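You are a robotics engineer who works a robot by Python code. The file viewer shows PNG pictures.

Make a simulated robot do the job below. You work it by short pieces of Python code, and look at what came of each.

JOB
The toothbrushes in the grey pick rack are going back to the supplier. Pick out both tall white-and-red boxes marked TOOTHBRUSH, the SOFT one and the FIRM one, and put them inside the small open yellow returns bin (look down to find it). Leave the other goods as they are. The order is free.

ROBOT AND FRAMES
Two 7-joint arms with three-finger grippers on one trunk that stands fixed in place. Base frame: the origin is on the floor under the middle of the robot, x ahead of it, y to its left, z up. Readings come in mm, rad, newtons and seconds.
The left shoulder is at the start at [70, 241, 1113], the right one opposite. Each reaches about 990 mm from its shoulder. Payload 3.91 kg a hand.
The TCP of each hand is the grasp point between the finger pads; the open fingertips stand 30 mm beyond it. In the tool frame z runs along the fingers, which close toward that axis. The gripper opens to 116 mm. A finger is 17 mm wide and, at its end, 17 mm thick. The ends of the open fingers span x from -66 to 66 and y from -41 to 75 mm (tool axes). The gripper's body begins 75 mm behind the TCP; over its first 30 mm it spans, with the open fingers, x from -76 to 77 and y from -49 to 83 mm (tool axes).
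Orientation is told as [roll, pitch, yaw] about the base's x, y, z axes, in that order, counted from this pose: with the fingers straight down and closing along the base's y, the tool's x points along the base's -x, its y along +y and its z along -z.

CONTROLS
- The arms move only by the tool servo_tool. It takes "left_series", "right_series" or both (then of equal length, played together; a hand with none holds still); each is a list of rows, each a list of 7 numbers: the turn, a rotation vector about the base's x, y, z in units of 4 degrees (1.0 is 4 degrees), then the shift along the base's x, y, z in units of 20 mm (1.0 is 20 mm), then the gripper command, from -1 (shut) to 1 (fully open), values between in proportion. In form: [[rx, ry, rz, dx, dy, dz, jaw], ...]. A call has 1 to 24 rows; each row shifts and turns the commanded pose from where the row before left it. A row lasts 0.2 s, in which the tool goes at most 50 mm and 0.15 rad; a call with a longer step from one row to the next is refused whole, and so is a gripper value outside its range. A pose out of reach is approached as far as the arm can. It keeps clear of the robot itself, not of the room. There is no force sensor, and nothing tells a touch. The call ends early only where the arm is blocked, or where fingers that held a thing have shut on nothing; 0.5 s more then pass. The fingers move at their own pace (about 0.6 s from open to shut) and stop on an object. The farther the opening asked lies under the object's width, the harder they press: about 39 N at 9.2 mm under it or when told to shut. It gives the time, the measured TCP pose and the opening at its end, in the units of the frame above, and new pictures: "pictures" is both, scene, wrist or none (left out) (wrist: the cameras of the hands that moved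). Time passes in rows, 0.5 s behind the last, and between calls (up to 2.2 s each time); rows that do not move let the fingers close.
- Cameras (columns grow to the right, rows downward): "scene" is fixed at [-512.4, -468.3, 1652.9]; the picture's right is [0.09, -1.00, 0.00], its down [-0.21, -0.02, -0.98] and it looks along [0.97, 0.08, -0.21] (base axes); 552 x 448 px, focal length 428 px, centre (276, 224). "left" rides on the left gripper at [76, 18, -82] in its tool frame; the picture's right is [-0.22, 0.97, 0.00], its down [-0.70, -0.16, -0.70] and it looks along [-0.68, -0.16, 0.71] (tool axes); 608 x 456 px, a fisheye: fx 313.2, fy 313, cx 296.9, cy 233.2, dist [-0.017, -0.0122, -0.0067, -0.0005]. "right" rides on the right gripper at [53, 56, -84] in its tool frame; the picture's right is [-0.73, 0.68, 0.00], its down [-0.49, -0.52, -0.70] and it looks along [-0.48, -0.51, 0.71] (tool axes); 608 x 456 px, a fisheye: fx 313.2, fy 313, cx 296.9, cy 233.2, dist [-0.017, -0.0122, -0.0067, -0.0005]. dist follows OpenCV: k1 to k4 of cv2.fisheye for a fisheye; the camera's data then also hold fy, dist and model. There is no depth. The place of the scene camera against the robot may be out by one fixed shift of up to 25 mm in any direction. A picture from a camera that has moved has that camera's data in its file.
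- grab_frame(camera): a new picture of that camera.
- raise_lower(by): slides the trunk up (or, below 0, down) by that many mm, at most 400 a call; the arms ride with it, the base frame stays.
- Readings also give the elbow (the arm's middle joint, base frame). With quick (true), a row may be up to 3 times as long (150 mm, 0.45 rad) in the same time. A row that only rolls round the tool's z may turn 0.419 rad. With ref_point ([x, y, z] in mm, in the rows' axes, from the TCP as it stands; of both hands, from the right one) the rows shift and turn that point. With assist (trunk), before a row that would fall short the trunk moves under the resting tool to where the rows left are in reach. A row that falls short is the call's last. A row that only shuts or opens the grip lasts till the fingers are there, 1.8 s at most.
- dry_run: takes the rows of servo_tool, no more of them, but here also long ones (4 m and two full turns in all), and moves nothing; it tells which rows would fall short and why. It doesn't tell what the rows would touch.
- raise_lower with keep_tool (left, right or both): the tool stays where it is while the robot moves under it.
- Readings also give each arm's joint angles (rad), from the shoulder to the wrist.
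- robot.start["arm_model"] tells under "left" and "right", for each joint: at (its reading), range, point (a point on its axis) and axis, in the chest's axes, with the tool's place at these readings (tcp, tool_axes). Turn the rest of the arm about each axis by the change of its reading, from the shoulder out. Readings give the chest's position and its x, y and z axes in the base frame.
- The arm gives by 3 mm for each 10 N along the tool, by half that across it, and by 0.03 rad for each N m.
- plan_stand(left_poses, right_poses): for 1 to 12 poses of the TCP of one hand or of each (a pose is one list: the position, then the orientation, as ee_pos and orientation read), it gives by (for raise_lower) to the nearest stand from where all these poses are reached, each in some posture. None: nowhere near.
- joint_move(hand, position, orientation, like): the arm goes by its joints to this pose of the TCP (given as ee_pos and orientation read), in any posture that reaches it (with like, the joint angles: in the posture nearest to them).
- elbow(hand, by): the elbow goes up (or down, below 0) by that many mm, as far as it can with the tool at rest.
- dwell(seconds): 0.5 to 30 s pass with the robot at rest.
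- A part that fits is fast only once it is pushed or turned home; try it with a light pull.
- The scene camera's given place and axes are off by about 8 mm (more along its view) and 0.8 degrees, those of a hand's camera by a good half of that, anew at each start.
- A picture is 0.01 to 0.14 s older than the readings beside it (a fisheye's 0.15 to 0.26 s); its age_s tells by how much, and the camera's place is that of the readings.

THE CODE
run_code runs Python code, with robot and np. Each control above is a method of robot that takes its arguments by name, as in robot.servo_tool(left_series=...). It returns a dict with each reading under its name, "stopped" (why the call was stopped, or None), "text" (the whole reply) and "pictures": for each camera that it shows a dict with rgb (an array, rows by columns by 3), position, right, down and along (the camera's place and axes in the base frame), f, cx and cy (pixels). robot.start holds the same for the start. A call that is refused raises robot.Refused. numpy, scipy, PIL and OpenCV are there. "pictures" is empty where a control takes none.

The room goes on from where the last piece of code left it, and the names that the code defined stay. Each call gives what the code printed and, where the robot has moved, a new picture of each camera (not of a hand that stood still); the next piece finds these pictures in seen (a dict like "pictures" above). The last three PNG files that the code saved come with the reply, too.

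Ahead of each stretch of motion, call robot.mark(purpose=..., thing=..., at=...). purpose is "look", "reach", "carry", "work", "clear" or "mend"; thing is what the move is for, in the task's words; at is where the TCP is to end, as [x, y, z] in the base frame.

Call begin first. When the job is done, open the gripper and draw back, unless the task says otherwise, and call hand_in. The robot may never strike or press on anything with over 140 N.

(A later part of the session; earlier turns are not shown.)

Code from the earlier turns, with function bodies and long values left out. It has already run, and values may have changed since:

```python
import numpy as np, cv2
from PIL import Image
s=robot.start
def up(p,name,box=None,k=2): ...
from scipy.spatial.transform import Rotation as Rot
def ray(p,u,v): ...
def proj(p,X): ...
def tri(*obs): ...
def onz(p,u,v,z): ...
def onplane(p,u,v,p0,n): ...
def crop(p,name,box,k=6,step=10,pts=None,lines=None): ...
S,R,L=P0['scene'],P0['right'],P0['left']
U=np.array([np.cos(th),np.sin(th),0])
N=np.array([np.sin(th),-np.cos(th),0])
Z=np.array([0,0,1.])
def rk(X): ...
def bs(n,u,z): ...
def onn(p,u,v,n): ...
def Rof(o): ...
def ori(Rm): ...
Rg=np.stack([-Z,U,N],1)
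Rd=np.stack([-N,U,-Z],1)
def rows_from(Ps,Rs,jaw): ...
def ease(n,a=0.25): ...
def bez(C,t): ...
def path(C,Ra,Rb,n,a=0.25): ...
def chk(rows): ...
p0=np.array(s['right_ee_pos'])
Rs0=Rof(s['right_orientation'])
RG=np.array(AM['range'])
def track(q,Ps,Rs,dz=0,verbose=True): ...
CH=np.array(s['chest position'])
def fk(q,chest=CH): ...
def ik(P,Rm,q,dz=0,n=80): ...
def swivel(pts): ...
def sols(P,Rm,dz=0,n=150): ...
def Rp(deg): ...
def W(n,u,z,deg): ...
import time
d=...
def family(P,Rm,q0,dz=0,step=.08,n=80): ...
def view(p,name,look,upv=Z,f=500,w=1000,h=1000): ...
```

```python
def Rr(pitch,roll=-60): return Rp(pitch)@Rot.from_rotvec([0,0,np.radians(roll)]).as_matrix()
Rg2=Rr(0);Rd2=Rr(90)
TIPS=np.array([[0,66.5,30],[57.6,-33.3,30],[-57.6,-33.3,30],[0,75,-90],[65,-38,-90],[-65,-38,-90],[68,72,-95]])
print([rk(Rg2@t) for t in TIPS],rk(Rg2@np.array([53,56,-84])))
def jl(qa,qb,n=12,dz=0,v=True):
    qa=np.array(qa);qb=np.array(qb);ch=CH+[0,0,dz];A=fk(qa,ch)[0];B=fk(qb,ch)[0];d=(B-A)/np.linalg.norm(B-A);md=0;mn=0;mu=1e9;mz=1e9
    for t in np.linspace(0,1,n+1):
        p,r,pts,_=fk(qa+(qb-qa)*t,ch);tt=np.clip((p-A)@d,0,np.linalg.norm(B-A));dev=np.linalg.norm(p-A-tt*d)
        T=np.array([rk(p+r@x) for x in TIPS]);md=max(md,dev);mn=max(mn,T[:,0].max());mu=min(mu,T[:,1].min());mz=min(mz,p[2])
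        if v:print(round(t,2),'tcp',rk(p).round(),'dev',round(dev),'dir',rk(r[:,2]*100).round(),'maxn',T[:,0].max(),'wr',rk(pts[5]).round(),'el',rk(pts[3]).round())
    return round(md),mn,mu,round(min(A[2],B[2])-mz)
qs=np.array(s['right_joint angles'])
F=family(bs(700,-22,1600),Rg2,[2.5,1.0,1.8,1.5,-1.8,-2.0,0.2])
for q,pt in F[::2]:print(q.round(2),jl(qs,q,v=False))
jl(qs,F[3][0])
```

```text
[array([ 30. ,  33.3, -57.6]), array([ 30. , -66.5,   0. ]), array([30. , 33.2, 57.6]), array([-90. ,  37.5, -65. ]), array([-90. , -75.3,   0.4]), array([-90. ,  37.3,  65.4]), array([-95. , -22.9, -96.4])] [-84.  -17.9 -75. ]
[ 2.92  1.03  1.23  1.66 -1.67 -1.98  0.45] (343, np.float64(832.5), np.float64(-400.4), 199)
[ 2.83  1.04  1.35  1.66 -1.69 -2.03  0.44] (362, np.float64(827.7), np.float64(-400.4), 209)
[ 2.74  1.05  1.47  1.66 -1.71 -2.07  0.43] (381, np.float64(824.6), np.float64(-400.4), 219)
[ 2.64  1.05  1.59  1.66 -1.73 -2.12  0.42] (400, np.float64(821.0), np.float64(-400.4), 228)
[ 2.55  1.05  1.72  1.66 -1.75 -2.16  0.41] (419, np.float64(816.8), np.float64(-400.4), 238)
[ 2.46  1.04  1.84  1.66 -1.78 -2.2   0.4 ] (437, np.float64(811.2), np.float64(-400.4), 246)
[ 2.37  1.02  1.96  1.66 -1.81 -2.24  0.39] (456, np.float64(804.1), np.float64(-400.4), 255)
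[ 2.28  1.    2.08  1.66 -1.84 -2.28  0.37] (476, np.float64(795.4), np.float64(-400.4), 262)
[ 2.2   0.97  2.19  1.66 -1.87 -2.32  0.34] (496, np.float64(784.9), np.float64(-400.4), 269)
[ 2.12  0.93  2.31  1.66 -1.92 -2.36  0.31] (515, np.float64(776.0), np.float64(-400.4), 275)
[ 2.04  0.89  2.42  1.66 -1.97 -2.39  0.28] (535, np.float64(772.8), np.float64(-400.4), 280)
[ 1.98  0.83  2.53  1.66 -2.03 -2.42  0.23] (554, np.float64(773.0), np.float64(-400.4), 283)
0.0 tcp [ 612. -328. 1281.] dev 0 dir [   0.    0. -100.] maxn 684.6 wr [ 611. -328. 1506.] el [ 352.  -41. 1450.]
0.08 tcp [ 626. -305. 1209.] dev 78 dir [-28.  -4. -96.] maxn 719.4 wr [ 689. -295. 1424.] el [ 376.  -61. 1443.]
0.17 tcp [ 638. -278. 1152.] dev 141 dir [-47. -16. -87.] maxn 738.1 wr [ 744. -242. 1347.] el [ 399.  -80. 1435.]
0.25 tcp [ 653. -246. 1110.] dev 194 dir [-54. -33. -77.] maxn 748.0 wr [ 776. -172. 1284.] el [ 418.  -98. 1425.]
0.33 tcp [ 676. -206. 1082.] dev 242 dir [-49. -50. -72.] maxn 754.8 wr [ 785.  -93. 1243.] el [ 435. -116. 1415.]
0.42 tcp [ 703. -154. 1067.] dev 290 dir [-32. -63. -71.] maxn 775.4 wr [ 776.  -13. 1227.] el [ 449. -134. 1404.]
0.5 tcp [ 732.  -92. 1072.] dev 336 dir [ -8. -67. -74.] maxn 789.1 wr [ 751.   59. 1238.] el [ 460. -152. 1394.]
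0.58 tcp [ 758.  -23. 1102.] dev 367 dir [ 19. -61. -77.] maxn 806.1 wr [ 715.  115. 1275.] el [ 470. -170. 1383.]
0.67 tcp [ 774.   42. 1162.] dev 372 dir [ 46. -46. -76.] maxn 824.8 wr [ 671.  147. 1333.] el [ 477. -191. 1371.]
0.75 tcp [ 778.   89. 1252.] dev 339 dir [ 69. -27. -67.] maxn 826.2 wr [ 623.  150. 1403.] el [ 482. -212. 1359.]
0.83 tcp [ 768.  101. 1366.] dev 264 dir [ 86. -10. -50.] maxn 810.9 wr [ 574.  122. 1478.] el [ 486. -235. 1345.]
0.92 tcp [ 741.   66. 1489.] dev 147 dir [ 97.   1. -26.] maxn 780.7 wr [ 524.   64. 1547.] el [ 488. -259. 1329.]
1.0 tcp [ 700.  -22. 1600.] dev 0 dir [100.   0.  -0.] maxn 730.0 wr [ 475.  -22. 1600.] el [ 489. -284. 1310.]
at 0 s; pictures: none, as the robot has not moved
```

```python
def track(q,Ps,Rs,dz=0,v=True):
    q=np.array(q,float)
    for P,Rm in zip(Ps,Rs):
        qn,pts=ik(P,Rm,q,dz,400)
        if qn is None: print('fail at',rk(P));return q
        q=qn
        if v:print(rk(P).round(),q.round(2),'el',rk(pts[3]).round(),round(swivel(pts)))
    return q
qa=track(qs,*path([p0,bs(630,-170,1440),bs(700,-120,1600)],Rs0,Rg2,20),v=False);print(qa.round(2))
qa=track(qa,[bs(750,-120,1600),bs(805,-120,1600),bs(805,-120,1635),bs(760,-120,1635),bs(715,-120,1635)],[Rg2]*5,v=False);print(qa.round(2))
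FB=family(bs(540,310,960),Rd2,[1.9,.6,.9,2.0,-1.0,-1.5,1.2])
for q,pt in FB[::4]:print(q.round(2),round(swivel(pt)),jl(qa,q,v=False))
for P,pit in[(bs(640,-130,1450),45),(bs(600,-130,1350),70),(bs(570,-130,1280),90)]:
    qm=track(qa,*path([bs(715,-120,1635),P],Rg2,Rr(pit),12),v=False);print(rk(P),pit,qm.round(2))
    for q,pt in FB[::6]:print('   ',q.round(2),round(swivel(pt)),jl(qm,q,v=False))
qb=[q for q,pt in FB if 100<swivel(pt)<115][0]
print('back up')
q2=track(qb,*path([bs(540,310,960),bs(640,250,1200),bs(700,-22,1450),bs(700,-22,1600)],Rd2,Rg2,20))
```

```text
fail at [ 638.8 -210.6 1418.7]
[ 2.74 -0.34 -1.69  1.65  1.26 -1.7  -1.12]
[ 2.4  -0.38 -2.08  1.55  2.12 -1.28 -1.54]
[ 2.6  -0.37 -0.1   1.72  0.77 -1.09 -0.16] -158 (201, np.float64(890.9), np.float64(-195.7), 0)
[ 2.61 -0.24  0.01  1.72  0.54 -1.04 -0.03] -168 (224, np.float64(901.5), np.float64(-195.7), 0)
[ 2.6  -0.11  0.11  1.72  0.32 -1.02  0.12] -178 (247, np.float64(909.1), np.float64(-195.7), 0)
[ 2.58  0.02  0.22  1.72  0.1  -1.03  0.29] 172 (270, np.float64(913.0), np.float64(-197.3), 10)
[ 2.55  0.15  0.33  1.72 -0.1  -1.07  0.46] 162 (291, np.float64(912.8), np.float64(-201.1), 30)
[ 2.49  0.28  0.46  1.72 -0.28 -1.15  0.63] 152 (311, np.float64(914.0), np.float64(-203.8), 54)
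[ 2.41  0.4   0.6   1.72 -0.44 -1.25  0.79] 142 (326, np.float64(915.1), np.float64(-205.2), 83)
[ 2.31  0.52  0.76  1.72 -0.56 -1.38  0.93] 131 (337, np.float64(913.2), np.float64(-204.8), 110)
[ 2.19  0.61  0.94  1.72 -0.65 -1.53  1.06] 121 (345, np.float64(911.8), np.float64(-202.5), 136)
[ 2.05  0.68  1.13  1.72 -0.72 -1.68  1.17] 111 (350, np.float64(916.0), np.float64(-198.2), 158)
[ 1.89  0.72  1.33  1.72 -0.76 -1.83  1.28] 102 (350, np.float64(918.2), np.float64(-195.7), 174)
[ 1.73  0.73  1.54  1.72 -0.78 -1.99  1.38] 93 (347, np.float64(918.2), np.float64(-195.7), 187)
[ 1.58  0.73  1.73  1.72 -0.79 -2.16  1.48] 84 (341, np.float64(915.9), np.float64(-195.7), 195)
[ 1.43  0.7   1.92  1.72 -0.77 -2.34  1.59] 76 (339, np.float64(911.5), np.float64(-195.7), 197)
[ 1.31  0.65  2.09  1.72 -0.72 -2.53  1.73] 68 (351, np.float64(905.3), np.float64(-195.7), 197)
[ 1.22  0.61  2.21  1.72 -0.63 -2.74  1.88] 61 (357, np.float64(898.7), np.float64(-195.7), 190)
[ 640. -130. 1450.] 45 [ 2.33 -0.38 -2.16  1.66  1.96 -2.07 -1.16]
    [ 2.6  -0.37 -0.1   1.72  0.77 -1.09 -0.16] -158 (158, np.float64(803.1), np.float64(-205.7), 0)
    [ 2.61 -0.17  0.06  1.72  0.43 -1.02  0.05] -173 (191, np.float64(801.7), np.float64(-205.7), 0)
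    [ 2.58  0.02  0.22  1.72  0.1  -1.03  0.29] 172 (226, np.float64(797.0), np.float64(-210.6), 16)
    [ 2.52  0.22  0.39  1.72 -0.19 -1.1   0.55] 157 (261, np.float64(792.2), np.float64(-216.0), 47)
    [ 2.41  0.4   0.6   1.72 -0.44 -1.25  0.79] 142 (292, np.float64(784.5), np.float64(-219.8), 80)
    [ 2.25  0.57  0.85  1.72 -0.61 -1.45  1.  ] 126 (317, np.float64(777.6), np.float64(-219.9), 115)
    [ 2.05  0.68  1.13  1.72 -0.72 -1.68  1.17] 111 (336, np.float64(773.8), np.float64(-216.5), 143)
    [ 1.81  0.73  1.44  1.72 -0.77 -1.91  1.33] 97 (350, np.float64(770.1), np.float64(-210.4), 163)
    [ 1.58  0.73  1.73  1.72 -0.79 -2.16  1.48] 84 (361, np.float64(771.3), np.float64(-205.7), 176)
    [ 1.37  0.68  2.01  1.72 -0.75 -2.43  1.66] 72 (367, np.float64(769.2), np.float64(-205.7), 182)
    [ 1.22  0.61  2.21  1.72 -0.63 -2.74  1.88] 61 (367, np.float64(765.1), np.float64(-205.7), 180)
[ 600. -130. 1350.] 70 [ 2.28 -0.38 -2.07  1.73  1.85 -2.35 -1.05]
    [ 2.6  -0.37 -0.1   1.72  0.77 -1.09 -0.16] -158 (135, np.float64(759.1), np.float64(-205.6), 0)
    [ 2.61 -0.17  0.06  1.72  0.43 -1.02  0.05] -173 (165, np.float64(765.4), np.float64(-205.6), 2)
    [ 2.58  0.02  0.22  1.72  0.1  -1.03  0.29] 172 (198, np.float64(762.6), np.float64(-207.0), 21)
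    [ 2.52  0.22  0.39  1.72 -0.19 -1.1   0.55] 157 (232, np.float64(753.4), np.float64(-212.1), 49)
    [ 2.41  0.4   0.6   1.72 -0.44 -1.25  0.79] 142 (265, np.float64(740.9), np.float64(-215.5), 79)
    [ 2.25  0.57  0.85  1.72 -0.61 -1.45  1.  ] 126 (292, np.float64(731.8), np.float64(-216.2), 112)
    [ 2.05  0.68  1.13  1.72 -0.72 -1.68  1.17] 111 (314, np.float64(724.2), np.float64(-213.8), 139)
    [ 1.81  0.73  1.44  1.72 -0.77 -1.91  1.33] 97 (331, np.float64(723.4), np.float64(-208.8), 159)
    [ 1.58  0.73  1.73  1.72 -0.79 -2.16  1.48] 84 (345, np.float64(720.3), np.float64(-205.6), 173)
    [ 1.37  0.68  2.01  1.72 -0.75 -2.43  1.66] 72 (354, np.float64(715.0), np.float64(-205.6), 180)
    [ 1.22  0.61  2.21  1.72 -0.63 -2.74  1.88] 61 (356, np.float64(709.1), np.float64(-205.6), 182)
[ 570. -130. 1280.] 90 [ 2.25 -0.37 -1.93  1.79  1.74 -2.5  -0.98]
    [ 2.6  -0.37 -0.1   1.72  0.77 -1.09 -0.16] -158 (119, np.float64(738.1), np.float64(-205.3), 0)
    [ 2.61 -0.17  0.06  1.72  0.43 -1.02  0.05] -173 (147, np.float64(741.2), np.float64(-205.3), 5)
    [ 2.58  0.02  0.22  1.72  0.1  -1.03  0.29] 172 (179, np.float64(735.8), np.float64(-205.3), 26)
    [ 2.52  0.22  0.39  1.72 -0.19 -1.1   0.55] 157 (211, np.float64(723.6), np.float64(-207.9), 51)
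    [ 2.41  0.4   0.6   1.72 -0.44 -1.25  0.79] 142 (241, np.float64(708.1), np.float64(-211.2), 79)
    [ 2.25  0.57  0.85  1.72 -0.61 -1.45  1.  ] 126 (268, np.float64(697.2), np.float64(-212.1), 109)
    [ 2.05  0.68  1.13  1.72 -0.72 -1.68  1.17] 111 (291, np.float64(692.0), np.float64(-210.1), 136)
    [ 1.81  0.73  1.44  1.72 -0.77 -1.91  1.33] 97 (310, np.float64(687.4), np.float64(-205.8), 156)
    [ 1.58  0.73  1.73  1.72 -0.79 -2.16  1.48] 84 (326, np.float64(681.2), np.float64(-205.3), 170)
    [ 1.37  0.68  2.01  1.72 -0.75 -2.43  1.66] 72 (337, np.float64(680.8), np.float64(-205.3), 179)
    [ 1.22  0.61  2.21  1.72 -0.63 -2.74  1.88] 61 (341, np.float64(680.0), np.float64(-205.3), 182)
back up
[540. 310. 960.] [ 2.08  0.66  1.08  1.72 -0.7  -1.64  1.15] el [ 560.  -75. 1251.] 113
[542. 309. 965.] [ 2.09  0.66  1.08  1.73 -0.7  -1.65  1.15] el [ 559.  -77. 1254.] 113
[548. 305. 979.] [ 2.13  0.67  1.08  1.73 -0.7  -1.67  1.16] el [ 557.  -82. 1262.] 114
[ 558.  297. 1003.] [ 2.18  0.68  1.07  1.75 -0.7  -1.71  1.18] el [ 552.  -91. 1274.] 114
[ 571.  284. 1037.] [ 2.25  0.7   1.06  1.76 -0.7  -1.77  1.2 ] el [ 545. -106. 1289.] 114
[ 587.  265. 1080.] [ 2.34  0.72  1.05  1.78 -0.7  -1.85  1.22] el [ 536. -126. 1307.] 115
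[ 603.  240. 1128.] [ 2.44  0.76  1.03  1.8  -0.7  -1.94  1.23] el [ 524. -151. 1322.] 114
[ 619.  212. 1176.] [ 2.54  0.79  1.02  1.81 -0.71 -2.03  1.22] el [ 513. -177. 1333.] 113
[ 633.  182. 1223.] [ 2.63  0.83  1.01  1.82 -0.73 -2.11  1.21] el [ 503. -202. 1339.] 112
[ 646.  152. 1269.] [ 2.71  0.87  1.01  1.83 -0.76 -2.19  1.19] el [ 494. -225. 1341.] 110
[ 658.  122. 1314.] [ 2.78  0.91  1.02  1.82 -0.8  -2.25  1.15] el [ 486. -246. 1340.] 106
[ 668.   92. 1358.] [ 2.83  0.95  1.04  1.81 -0.87 -2.31  1.09] el [ 481. -263. 1335.] 102
[ 677.   64. 1400.] [ 2.86  0.98  1.08  1.79 -0.95 -2.34  1.02] el [ 479. -276. 1330.] 98
[ 684.   38. 1441.] [ 2.88  1.01  1.13  1.77 -1.06 -2.34  0.92] el [ 478. -285. 1323.] 93
[ 690.   16. 1480.] [ 2.87  1.03  1.19  1.75 -1.19 -2.31  0.81] el [ 479. -290. 1318.] 87
[ 695.   -2. 1517.] [ 2.87  1.04  1.25  1.72 -1.33 -2.26  0.7 ] el [ 481. -293. 1314.] 83
[ 698.  -13. 1549.] [ 2.86  1.05  1.29  1.7  -1.46 -2.18  0.59] el [ 481. -293. 1313.] 80
[ 699.  -19. 1572.] [ 2.85  1.05  1.31  1.68 -1.56 -2.11  0.52] el [ 482. -293. 1314.] 78
[ 700.  -21. 1588.] [ 2.85  1.04  1.32  1.67 -1.63 -2.06  0.47] el [ 481. -292. 1314.] 77
[ 700.  -22. 1597.] [ 2.85  1.04  1.33  1.67 -1.67 -2.03  0.45] el [ 481. -291. 1315.] 77
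[ 700.  -22. 1600.] [ 2.85  1.04  1.33  1.66 -1.68 -2.02  0.44] el [ 481. -290. 1316.] 77
at 0 s; pictures: none, as the robot has not moved
```

```python
print(np.degrees(Rot.from_matrix(Rg2@Rs0.T).magnitude()))
Ps,Rs=path([p0,bs(615,-170,1430),bs(690,-124,1565)],Rs0,Rg2,15)
for P,Rm in zip(Ps,Rs):
    T=np.array([rk(P+Rm@x) for x in TIPS]);print(rk(P).round(),T[:,0].max(),T[:,1].min(),rk(P-225*Rm[:,2]).round())
rows=rows_from(Ps,Rs,1);chk(rows)
ex=[(bs(760,-121,1600),Rg2),(bs(810,-121,1600),Rg2),(bs(810,-121,1635),Rg2),(bs(715,-121,1635),Rg2),(bs(650,-130,1460),Rr(45)),(bs(570,-130,1280),Rd2)]
print(robot.dry_run(right_series=rows_from(Ps+[a for a,b in ex],Rs+[b for a,b in ex],1))['text'])
```

```text
91.20130642086583
[ 616. -326. 1280.] 689.8 -398.3 [ 617. -326. 1505.]
[ 616. -322. 1284.] 688.0 -394.5 [ 613. -321. 1509.]
[ 617. -311. 1294.] 682.8 -383.1 [ 601. -309. 1519.]
[ 617. -294. 1312.] 685.2 -365.0 [ 580. -289. 1534.]
[ 619. -271. 1336.] 688.4 -341.0 [ 554. -263. 1552.]
[ 622. -248. 1362.] 691.9 -317.3 [ 527. -238. 1566.]
[ 626. -226. 1388.] 695.1 -295.6 [ 504. -214. 1577.]
[ 631. -207. 1414.] 698.3 -276.0 [ 484. -194. 1583.]
[ 638. -189. 1439.] 701.5 -258.3 [ 468. -176. 1586.]
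[ 645. -172. 1464.] 704.6 -242.7 [ 457. -161. 1586.]
[ 654. -158. 1489.] 707.8 -229.1 [ 450. -148. 1584.]
[ 664. -145. 1513.] 711.3 -217.5 [ 449. -138. 1579.]
[ 675. -135. 1536.] 714.8 -208.4 [ 453. -130. 1573.]
[ 683. -129. 1552.] 717.6 -203.0 [ 459. -126. 1569.]
[ 688. -125. 1562.] 719.4 -200.2 [ 463. -124. 1566.]
[ 690. -124. 1565.] 720.0 -199.3 [ 465. -124. 1565.]
15 max step 34.87022678515565 max turn 0.1412807466713927
every row is in reach
at 0 s; pictures: scene
```

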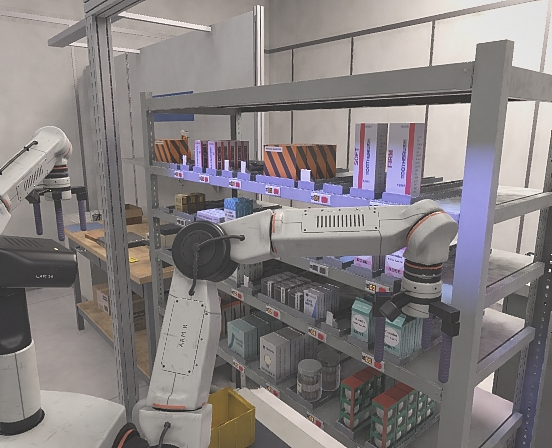

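```python
def show(r):
    global cur,Pc,Rc
    cur=r;Pc=np.array(r['right_ee_pos']);Rc=Rof(r['right_orientation'])
    print('t',r['t'],'stopped',r['stopped'],'tcp',rk(Pc),'w',r['right_width'],'q',r['right_joint angles'],'elb',rk(r['right_elbow']),'chest',r['chest position'])
robot.mark(purpose='reach',thing='FIRM toothbrush box',at=[float(x) for x in bs(810,-121,1600)])
r=robot.servo_tool(right_series=rows);show(r);print(r['text'])
print(np.degrees(Rot.from_matrix(Rc@Rg2.T).as_rotvec()))
```

```text
t 5.2 stopped None tcp [ 686.7 -123.4 1567.2] w 115.7 q [2.1, -0.333, -2.398, 1.84, 2.505, -1.613, -1.482] elb [ 359.4  155.6 1314.7] chest [4.4, 0.6, 1113.9]
t: 5.2
left_ee_pos: [614.3, 241.2, 1403.4]
left_orientation: [0.002, 0.002, 0.0]
left_width: 115.9
left_joint angles: [2.63, 0.066, 0.215, 0.588, 1.075, -2.822, 1.33]
left_elbow: [280.9, 260.1, 1420.4]
right_ee_pos: [403.3, -569.3, 1567.2]
right_orientation: [-1.577, -0.526, 0.795]
right_width: 115.7
right_joint angles: [2.1, -0.333, -2.398, 1.84, 2.505, -1.613, -1.482]
right_elbow: [365.4, -140.9, 1314.7]
right joints allow a turn about the tool's z of: [0.175, -1.571]
trunk travel left (down, up): [-650.0, 190.0]
chest position: [4.4, 0.6, 1113.9]
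chest axes: [[1.0, 0.0, -0.0036], [0.0, 1.0, 0.0001], [0.0036, -0.0001, 1.0]]
[-0.11733994 -0.31588528 -0.12794707]
at 5 s; pictures: scene, right
```

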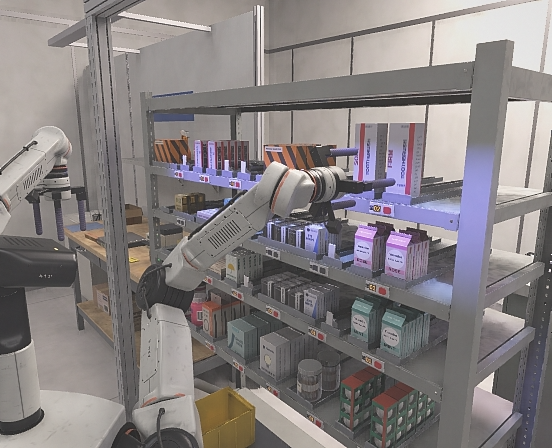

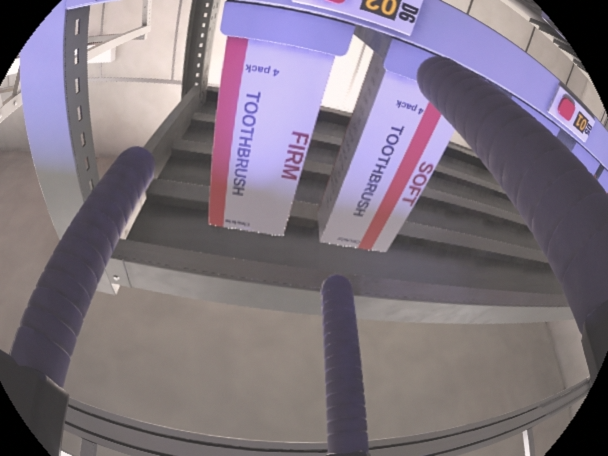

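```python
R1=seen['right'];S1=seen['scene']
V1=view(R1,None,N,Z,f=600,w=1400,h=1800)
crop(V1,'a.png',(300,0,1300,1000),k=1.2,step=50)
crop(R1,'b.png',(180,0,480,270),k=4.5,step=10)
crop(S1,'c.png',(300,110,460,230),k=8)
print(rk(R1['position']))
```

```text
[ 604.6 -139.7 1491. ]
at 5 s; pictures: a.png, b.png, c.png
```

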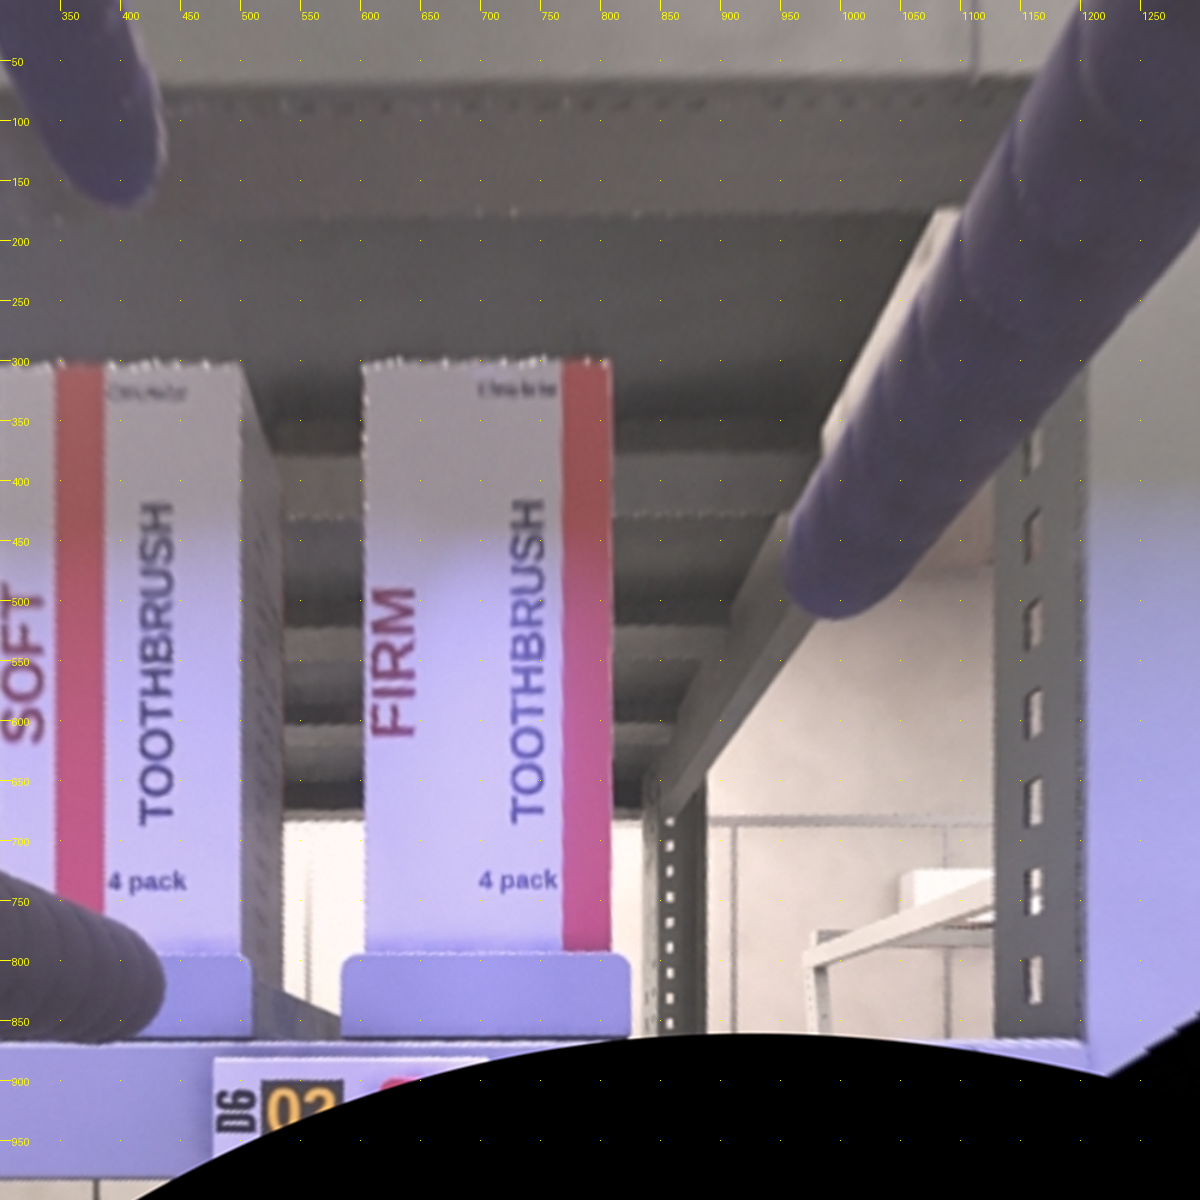

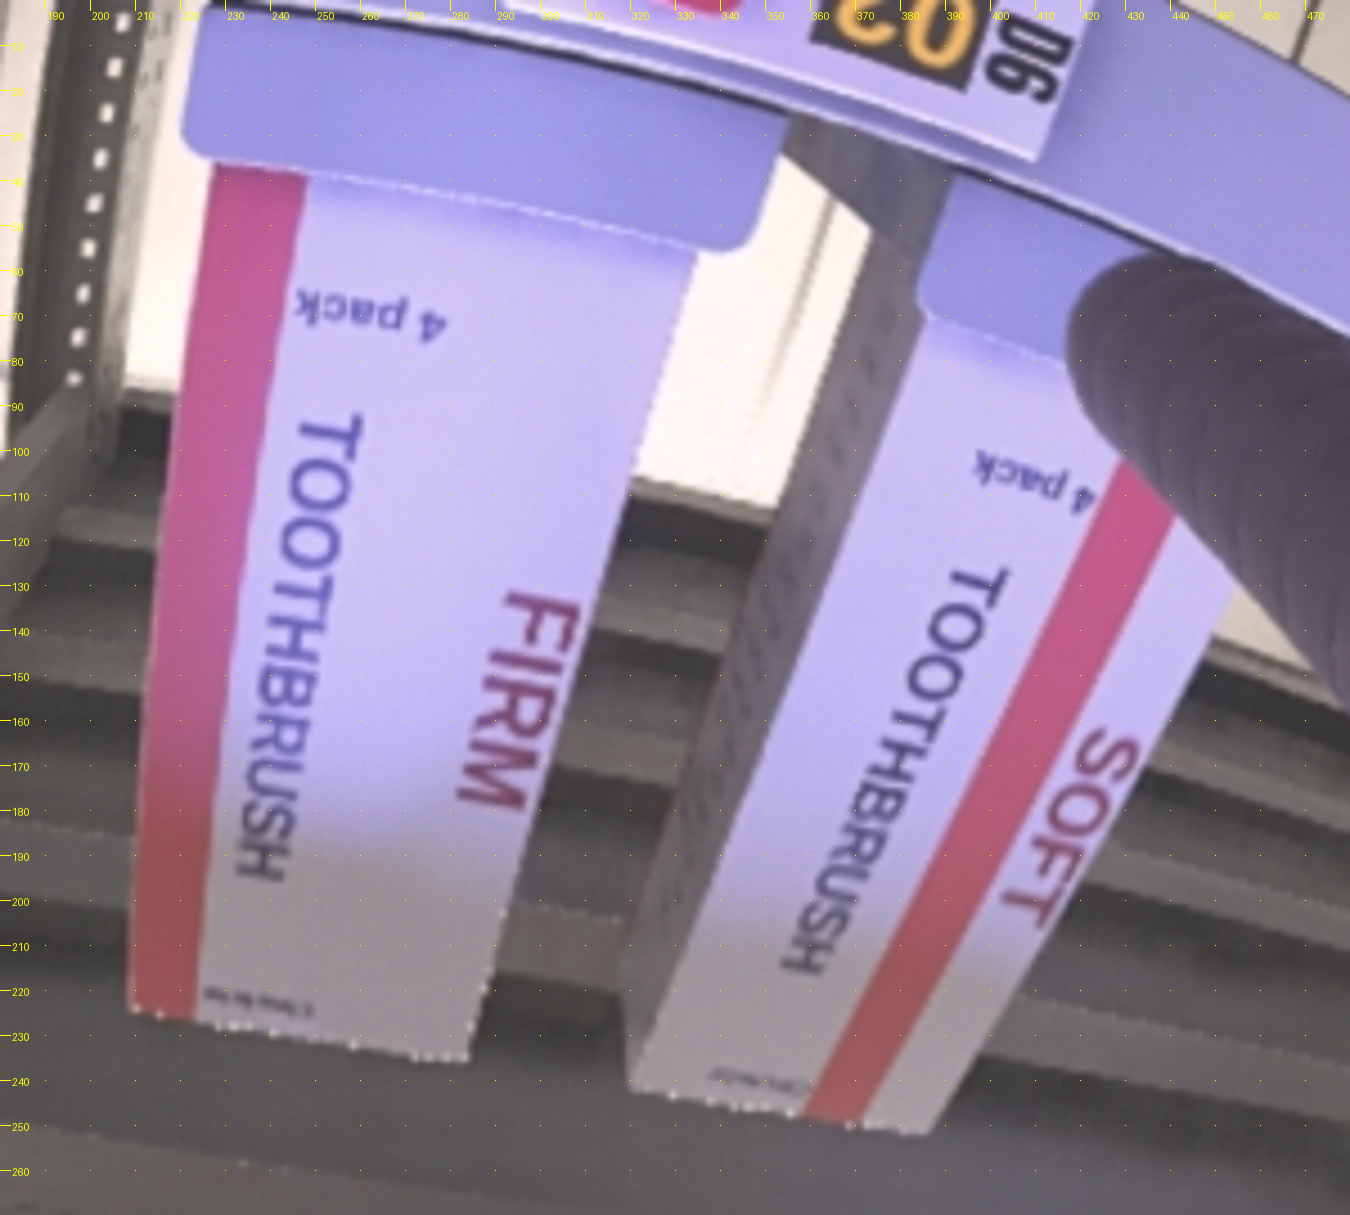

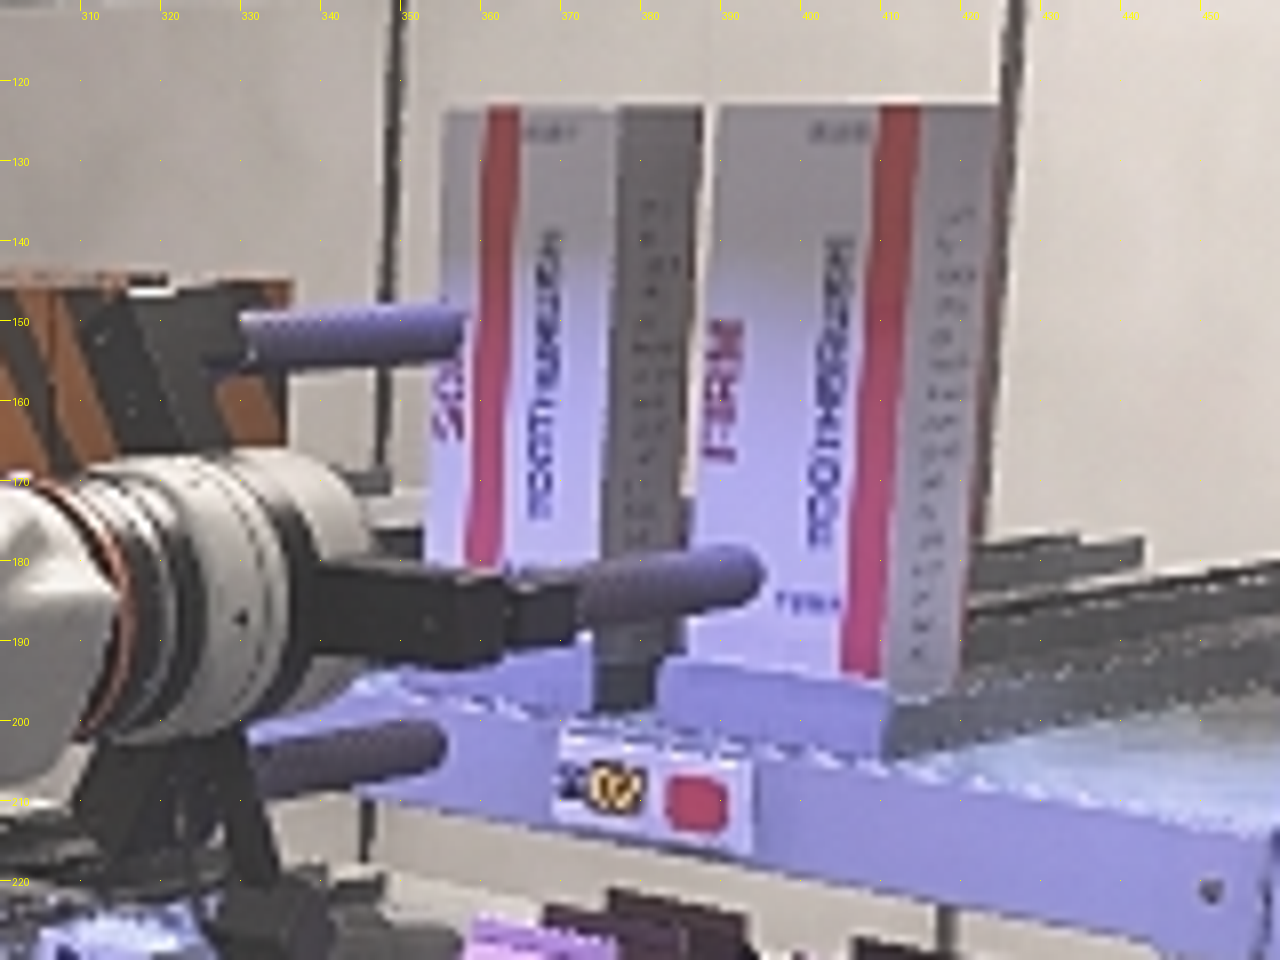

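```python
TC3=[Pc+Rc@np.array([x,y,21.5]) for x,y,_ in TIPS[:3]]
obs=np.array([(352.5,203.3),(392,181.7),(355.3,151.3)])
print([proj(S1,X).round(1) for X in TC3]);off=(obs-np.array([proj(S1,X) for X in TC3]));print(off)
print('hand',[proj(V1,X).round(1) for X in TC3],[proj(R1,X).round(1) for X in TC3])
Sc=dict(S1);Sc['cx']+=off[:,0].mean();Sc['cy']+=off[:,1].mean()
for n,a,b in[('firm tr',(415,123),(208,224.5)),('firm tl',(389.8,123),(284,236)),('soft tr',(377.3,123.3),(319.5,242.3)),('soft tl',(355.5,123.5),(386.5,252.3)),('firm br',(410.3,195),(227.5,36)),('firm bl',(386,192.2),(335,56)),('soft br',(374.5,190.3),(386,70)),('soft back tr',(388,123.3),(317.7,209))]:
    X,e=tri((Sc,*a),(R1,*b));print(n,rk(X),e)
print('roof',onn(V1,700,70,796),onn(V1,700,178,826),onn(Sc,400,94.5,796))
print('shelf',onn(V1,700,865,796))
ring=[X+8.5*np.array(v) for X in TC3 for v in [np.cos(a)*np.cross(ray(R1,*proj(R1,X))[1],Z)/np.linalg.norm(np.cross(ray(R1,*proj(R1,X))[1],Z))+np.sin(a)*np.cross(ray(R1,*proj(R1,X))[1],np.cross(ray(R1,*proj(R1,X))[1],Z))/np.linalg.norm(np.cross(ray(R1,*proj(R1,X))[1],Z)) for a in np.linspace(0,6.28,12)]]
crop(R1,'a.png',(100,30,500,330),k=3.2,step=20,pts=ring)
crop(S1,'b.png',(180,130,260,185),k=14)
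```

```text
[array([354.5, 198. ]), array([394.3, 175.6]), array([356.5, 145.4])]
[[-2.04288703  5.27496262]
 [-2.3471504   6.13106815]
 [-1.21101264  5.94375556]]
hand [array([413.4, 791.5]), array([991.5, 458.1]), array([413.4, 122. ])] [array([423.5,  85.7]), array([141.2, 166.9]), array([329.9, 283.7])]
firm tr [ 798.4 -175.8 1684.3] [0.5, 0.5]
firm tl [ 802.9 -108.3 1686.4] [1.6, 1.6]
soft tr [ 801.9  -75.4 1686.3] [1.4, 1.4]
soft tl [ 805.    -7.5 1687.5] [2.9, 2.9]
firm br [ 802.2 -175.  1528. ] [2.0, 2.0]
firm bl [ 809.1 -106.6 1528.2] [1.1, 1.1]
soft br [ 816.7  -68.5 1528.7] [1.1, 1.1]
soft back tr [ 848.1  -73.8 1686.9] [0.1, 0.1]
roof [ 796.  -139.7 1755.8] [ 826.  -139.7 1757.4] [ 796.  -136.8 1744.6]
shelf [ 796.  -139.7 1502.2]
at 5 s; pictures: a.png, b.png
```

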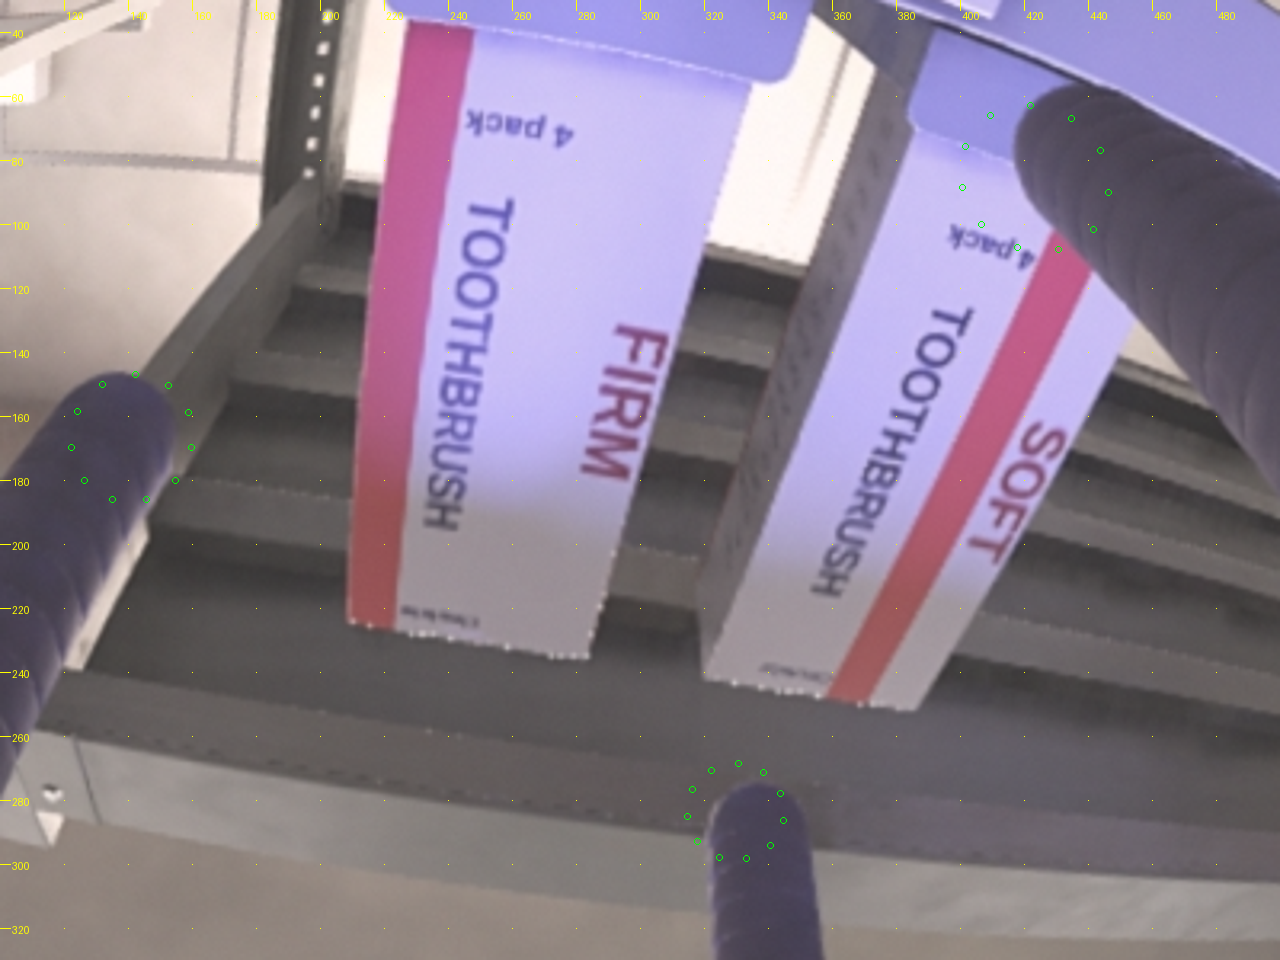

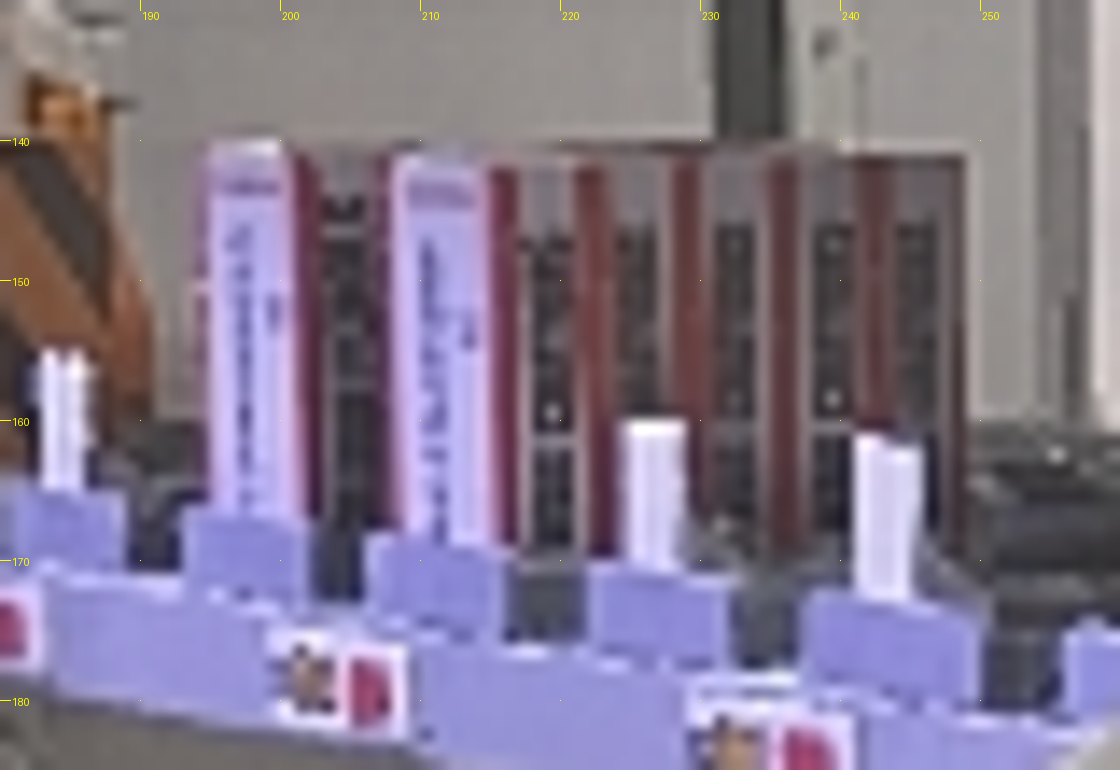

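```python
from scipy.optimize import least_squares
from scipy.ndimage import map_coordinates,gaussian_filter
FXY=TIPS[:3,:2]
def cam_tool(p,P,Rm): return dict(p,position=Rm.T@(np.array(p['position'])-P),right=Rm.T@p['right'],down=Rm.T@p['down'],along=Rm.T@p['along'])
def adj(c,x):
    Q=Rot.from_rotvec(x[3:6]).as_matrix();return dict(c,position=c['position']+x[:3],right=Q@c['right'],down=Q@c['down'],along=Q@c['along'])
def capdist(c,uv,i,zt,rad):
    o,d=ray(c,*uv);a=np.r_[FXY[i],0]
    w=a-o;b=d[2];z=(b*(w@d)-w[2])/(1-b*b);z=min(z,zt-rad)
    return np.linalg.norm(np.cross(np.r_[FXY[i],z]-o,d))-rad
# outline points read from the 2.2x start pictures
OR={0:[(918,172),(930,140),(965,124),(1010,137),(1100,197),(1200,282),(1290,365),(935,210),(1000,285),(1080,390),(1150,490),(1240,650)],
    1:[(300,322),(330,332),(342,365),(333,400),(270,337),(200,425),(125,550),(55,700),(290,470),(230,595),(170,750)],
    2:[(742,604),(715,618),(707,650),(768,616),(778,650),(712,800),(718,950),(796,800),(806,950)]}
OL={1:[(385,128),(408,145),(411,175),(395,203),(350,135),(260,192),(160,283),(70,385),(320,290),(240,395),(170,500)],
    0:[(950,294),(922,310),(915,335),(925,370),(980,305),(1050,400),(1130,530),(1190,650),(985,470),(1050,610),(1085,720)],
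    2:[(562,560),(538,570),(529,595),(585,570),(594,600),(517,700),(506,790),(589,700),(584,790)]}
FIT={}
for nm,p,P,Rm,O in[('R',R,p0,Rs0,OR),('L',L,np.array(s['left_ee_pos']),Rof(s['left_orientation']),OL)]:
    c=cam_tool(p,P,Rm)
    def f(x): return np.r_[[capdist(adj(c,x),np.array(uv)/2.2,i,30,x[6]) for i in O for uv in O[i]],x[:3]/6*.3,x[3:6]/.008*.3]
    o=least_squares(f,np.r_[np.zeros(6),8.5],x_scale=[1,1,1,.01,.01,.01,1]);FIT[nm]=o.x
    print(nm,c['position'].round(1),o.x[:3].round(1),np.degrees(o.x[3:6]).round(2),o.x[6],np.abs(o.fun[:-6]).max(),o.fun[:-6].std(),'along',o.x[:3]@c['along'])
def fix(p,P,Rm,nm='R'):
    c=adj(cam_tool(p,P,Rm),FIT[nm]);return dict(c,position=P+Rm@c['position'],right=Rm@c['right'],down=Rm@c['down'],along=Rm@c['along'])
R1c=fix(R1,Pc,Rc);P1,Rm1=Pc.copy(),Rc.copy()
CORN=[('firm tr',(415,123),(208,224.5)),('firm tl',(389.8,123),(284,236)),('soft tr',(377.3,123.3),(319.5,242.3)),('soft tl',(355.5,123.5),(386.5,252.3)),('firm br',(410.3,195),(227.5,36)),('firm bl',(386,192.2),(335,56)),('soft br',(374.5,190.3),(386,70)),('soft back tr',(388,123.3),(317.7,209))]
for n,a,b in CORN:
    X,e=tri((Sc,*a),(R1c,*b));print(n,rk(X),e)
```

```text
R [ 53.2  56.4 -83.9] [-2.7 -3.5 10.8] [0.55 0.02 0.15] 8.45839559043068 0.7099646132189497 0.2824244618814952 along 10.824055097643722
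L [ 76.4  15.6 -82.8] [-1.2  5.3 -9.2] [-0.38 -0.45 -0.13] 8.244160798679498 0.8237976421656903 0.3351413972514308 along -6.565684597473356
firm tr [ 800.7 -174.9 1684. ] [0.2, 0.2]
firm tl [ 804.1 -109.3 1685.8] [0.0, 0.0]
soft tr [ 802.8  -77.2 1685.7] [0.7, 0.7]
soft tl [ 805.8  -10.8 1687.1] [0.3, 0.3]
firm br [ 801.9 -174.3 1530. ] [0.1, 0.1]
firm bl [ 802.4 -110.5 1530.1] [0.1, 0.1]
soft br [ 805.1  -76.7 1530.6] [0.7, 0.7]
soft back tr [ 847.1  -76.3 1686.2] [1.7, 1.7]
at 5 s; pictures: none, as the robot has not moved
```

```python
Pcmd=bs(690,-124,1565)
Ps,Rs=path([Pc,bs(720,-128,1606),bs(764,-128,1606)],Rc,Rg2,5,.3)
rows=rows_from(Ps,Rs,1);chk(rows)
r=robot.servo_tool(right_series=rows);show(r)
print(np.degrees(Rot.from_matrix(Rc@Rg2.T).as_rotvec()))
g=robot.grab_frame(camera='right');R2=fix(g['pictures']['right'],Pc,Rc)
def boxl(n0,n1,u0,u1,z0,z1):
    c=[bs(n,u,z) for n in(n0,n1) for u in(u0,u1) for z in(z0,z1)]
    return [(c[i],c[j]) for i in range(8) for j in range(i) if bin(i^j).count('1')==1]
crop(R2,'a.png',(0,0,608,456),k=2.2,step=20,lines=boxl(802.5,846.5,-174.6,-110,1530,1685)+boxl(804,848,-77,-11,1530,1686))
```

```text
5 max step 25.522691808927632 max turn 0.0017157275650855639
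t 6.8 stopped None tcp [ 765.5 -128.1 1605.6] w 115.7 q [2.208, -0.223, -2.257, 1.555, 2.417, -1.419, -1.48] elb [ 378.2  116.6 1347. ] chest [4.7, -0.9, 1113.3]
[0.20646789 0.33993142 0.04400133]
at 7 s; pictures: scene, right, a.png
```

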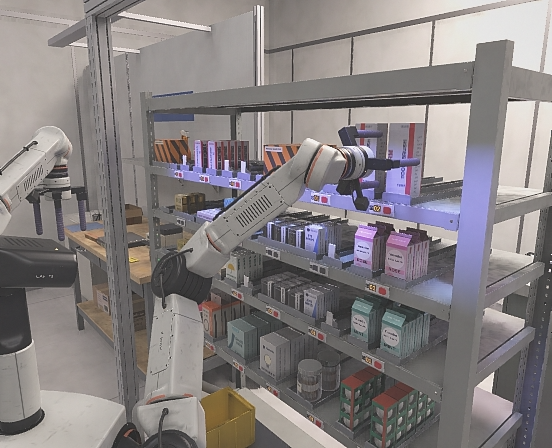

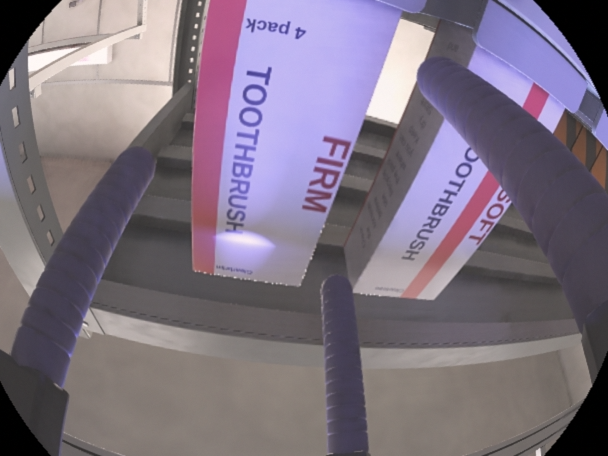

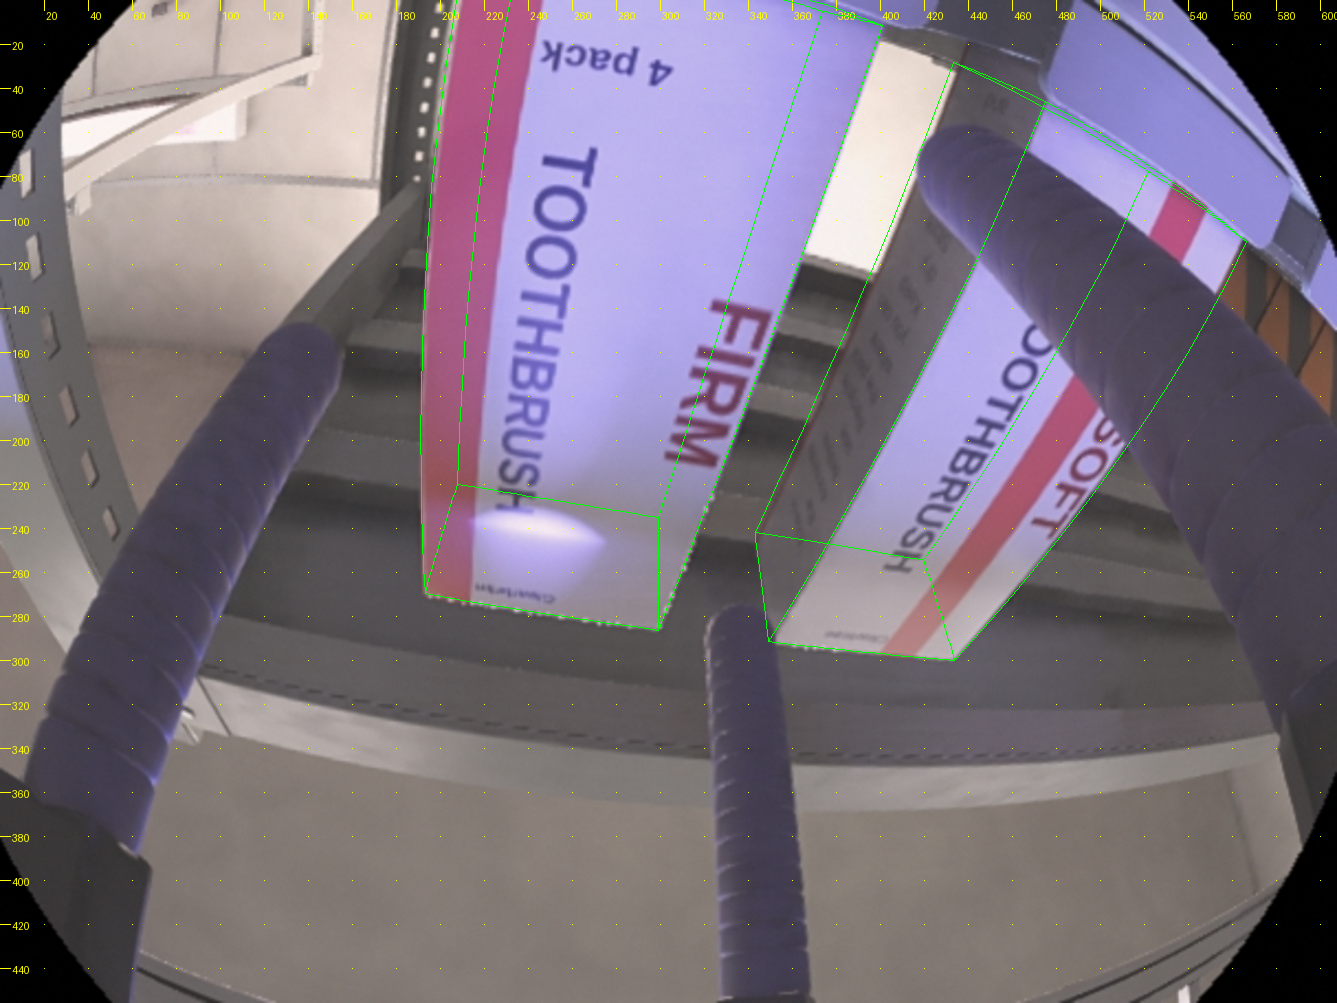

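```python
Ps,Rs=path([Pc,bs(808,-128.5,1606)],Rc,Rg2,4,.3)
rows=rows_from(Ps,Rs,1)+[[0,0,0,0,0,0,0.42]]
r=robot.servo_tool(right_series=rows);show(r)
print(np.degrees(Rot.from_matrix(Rc@Rg2.T).as_rotvec()))
```

```text
t 8.8 stopped None tcp [ 806.6 -128.5 1604.4] w 88.9 q [2.225, -0.173, -2.187, 1.457, 2.386, -1.312, -1.504] elb [ 393.3  105.  1351.5] chest [4.8, -1.2, 1113.6]
[ 0.15454284  0.04241198 -0.09883223]
at 9 s; pictures: scene, right
```

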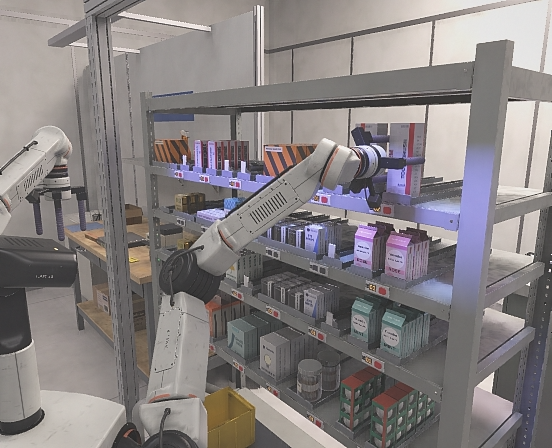

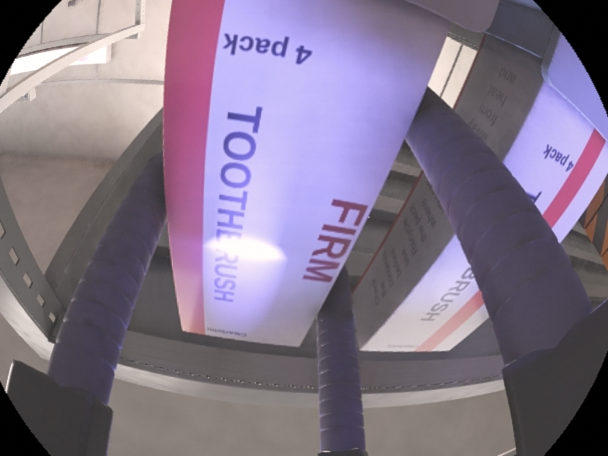

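```python
G=0.42
Pg1,Rg1=Pc.copy(),Rc.copy()
robot.mark(purpose='carry',thing='FIRM toothbrush box',at=[float(x) for x in bs(555,307,765)])
Ps,Rs=path([Pc,Pc+36*Z+1.5*N],Rc,Rc,4,.3)
r=robot.servo_tool(right_series=rows_from(Ps,Rs,G));show(r)
g=robot.grab_frame(camera='scene');crop(g['pictures']['scene'],'a.png',(320,80,460,230),k=7)
```

```text
t 10.3 stopped None tcp [ 808.7 -130.  1642. ] w 88.9 q [2.32, -0.145, -2.15, 1.312, 2.281, -1.272, -1.45] elb [ 382.5   77.  1378.8] chest [4.9, -0.3, 1112.1]
at 10 s; pictures: scene, right, a.png
```

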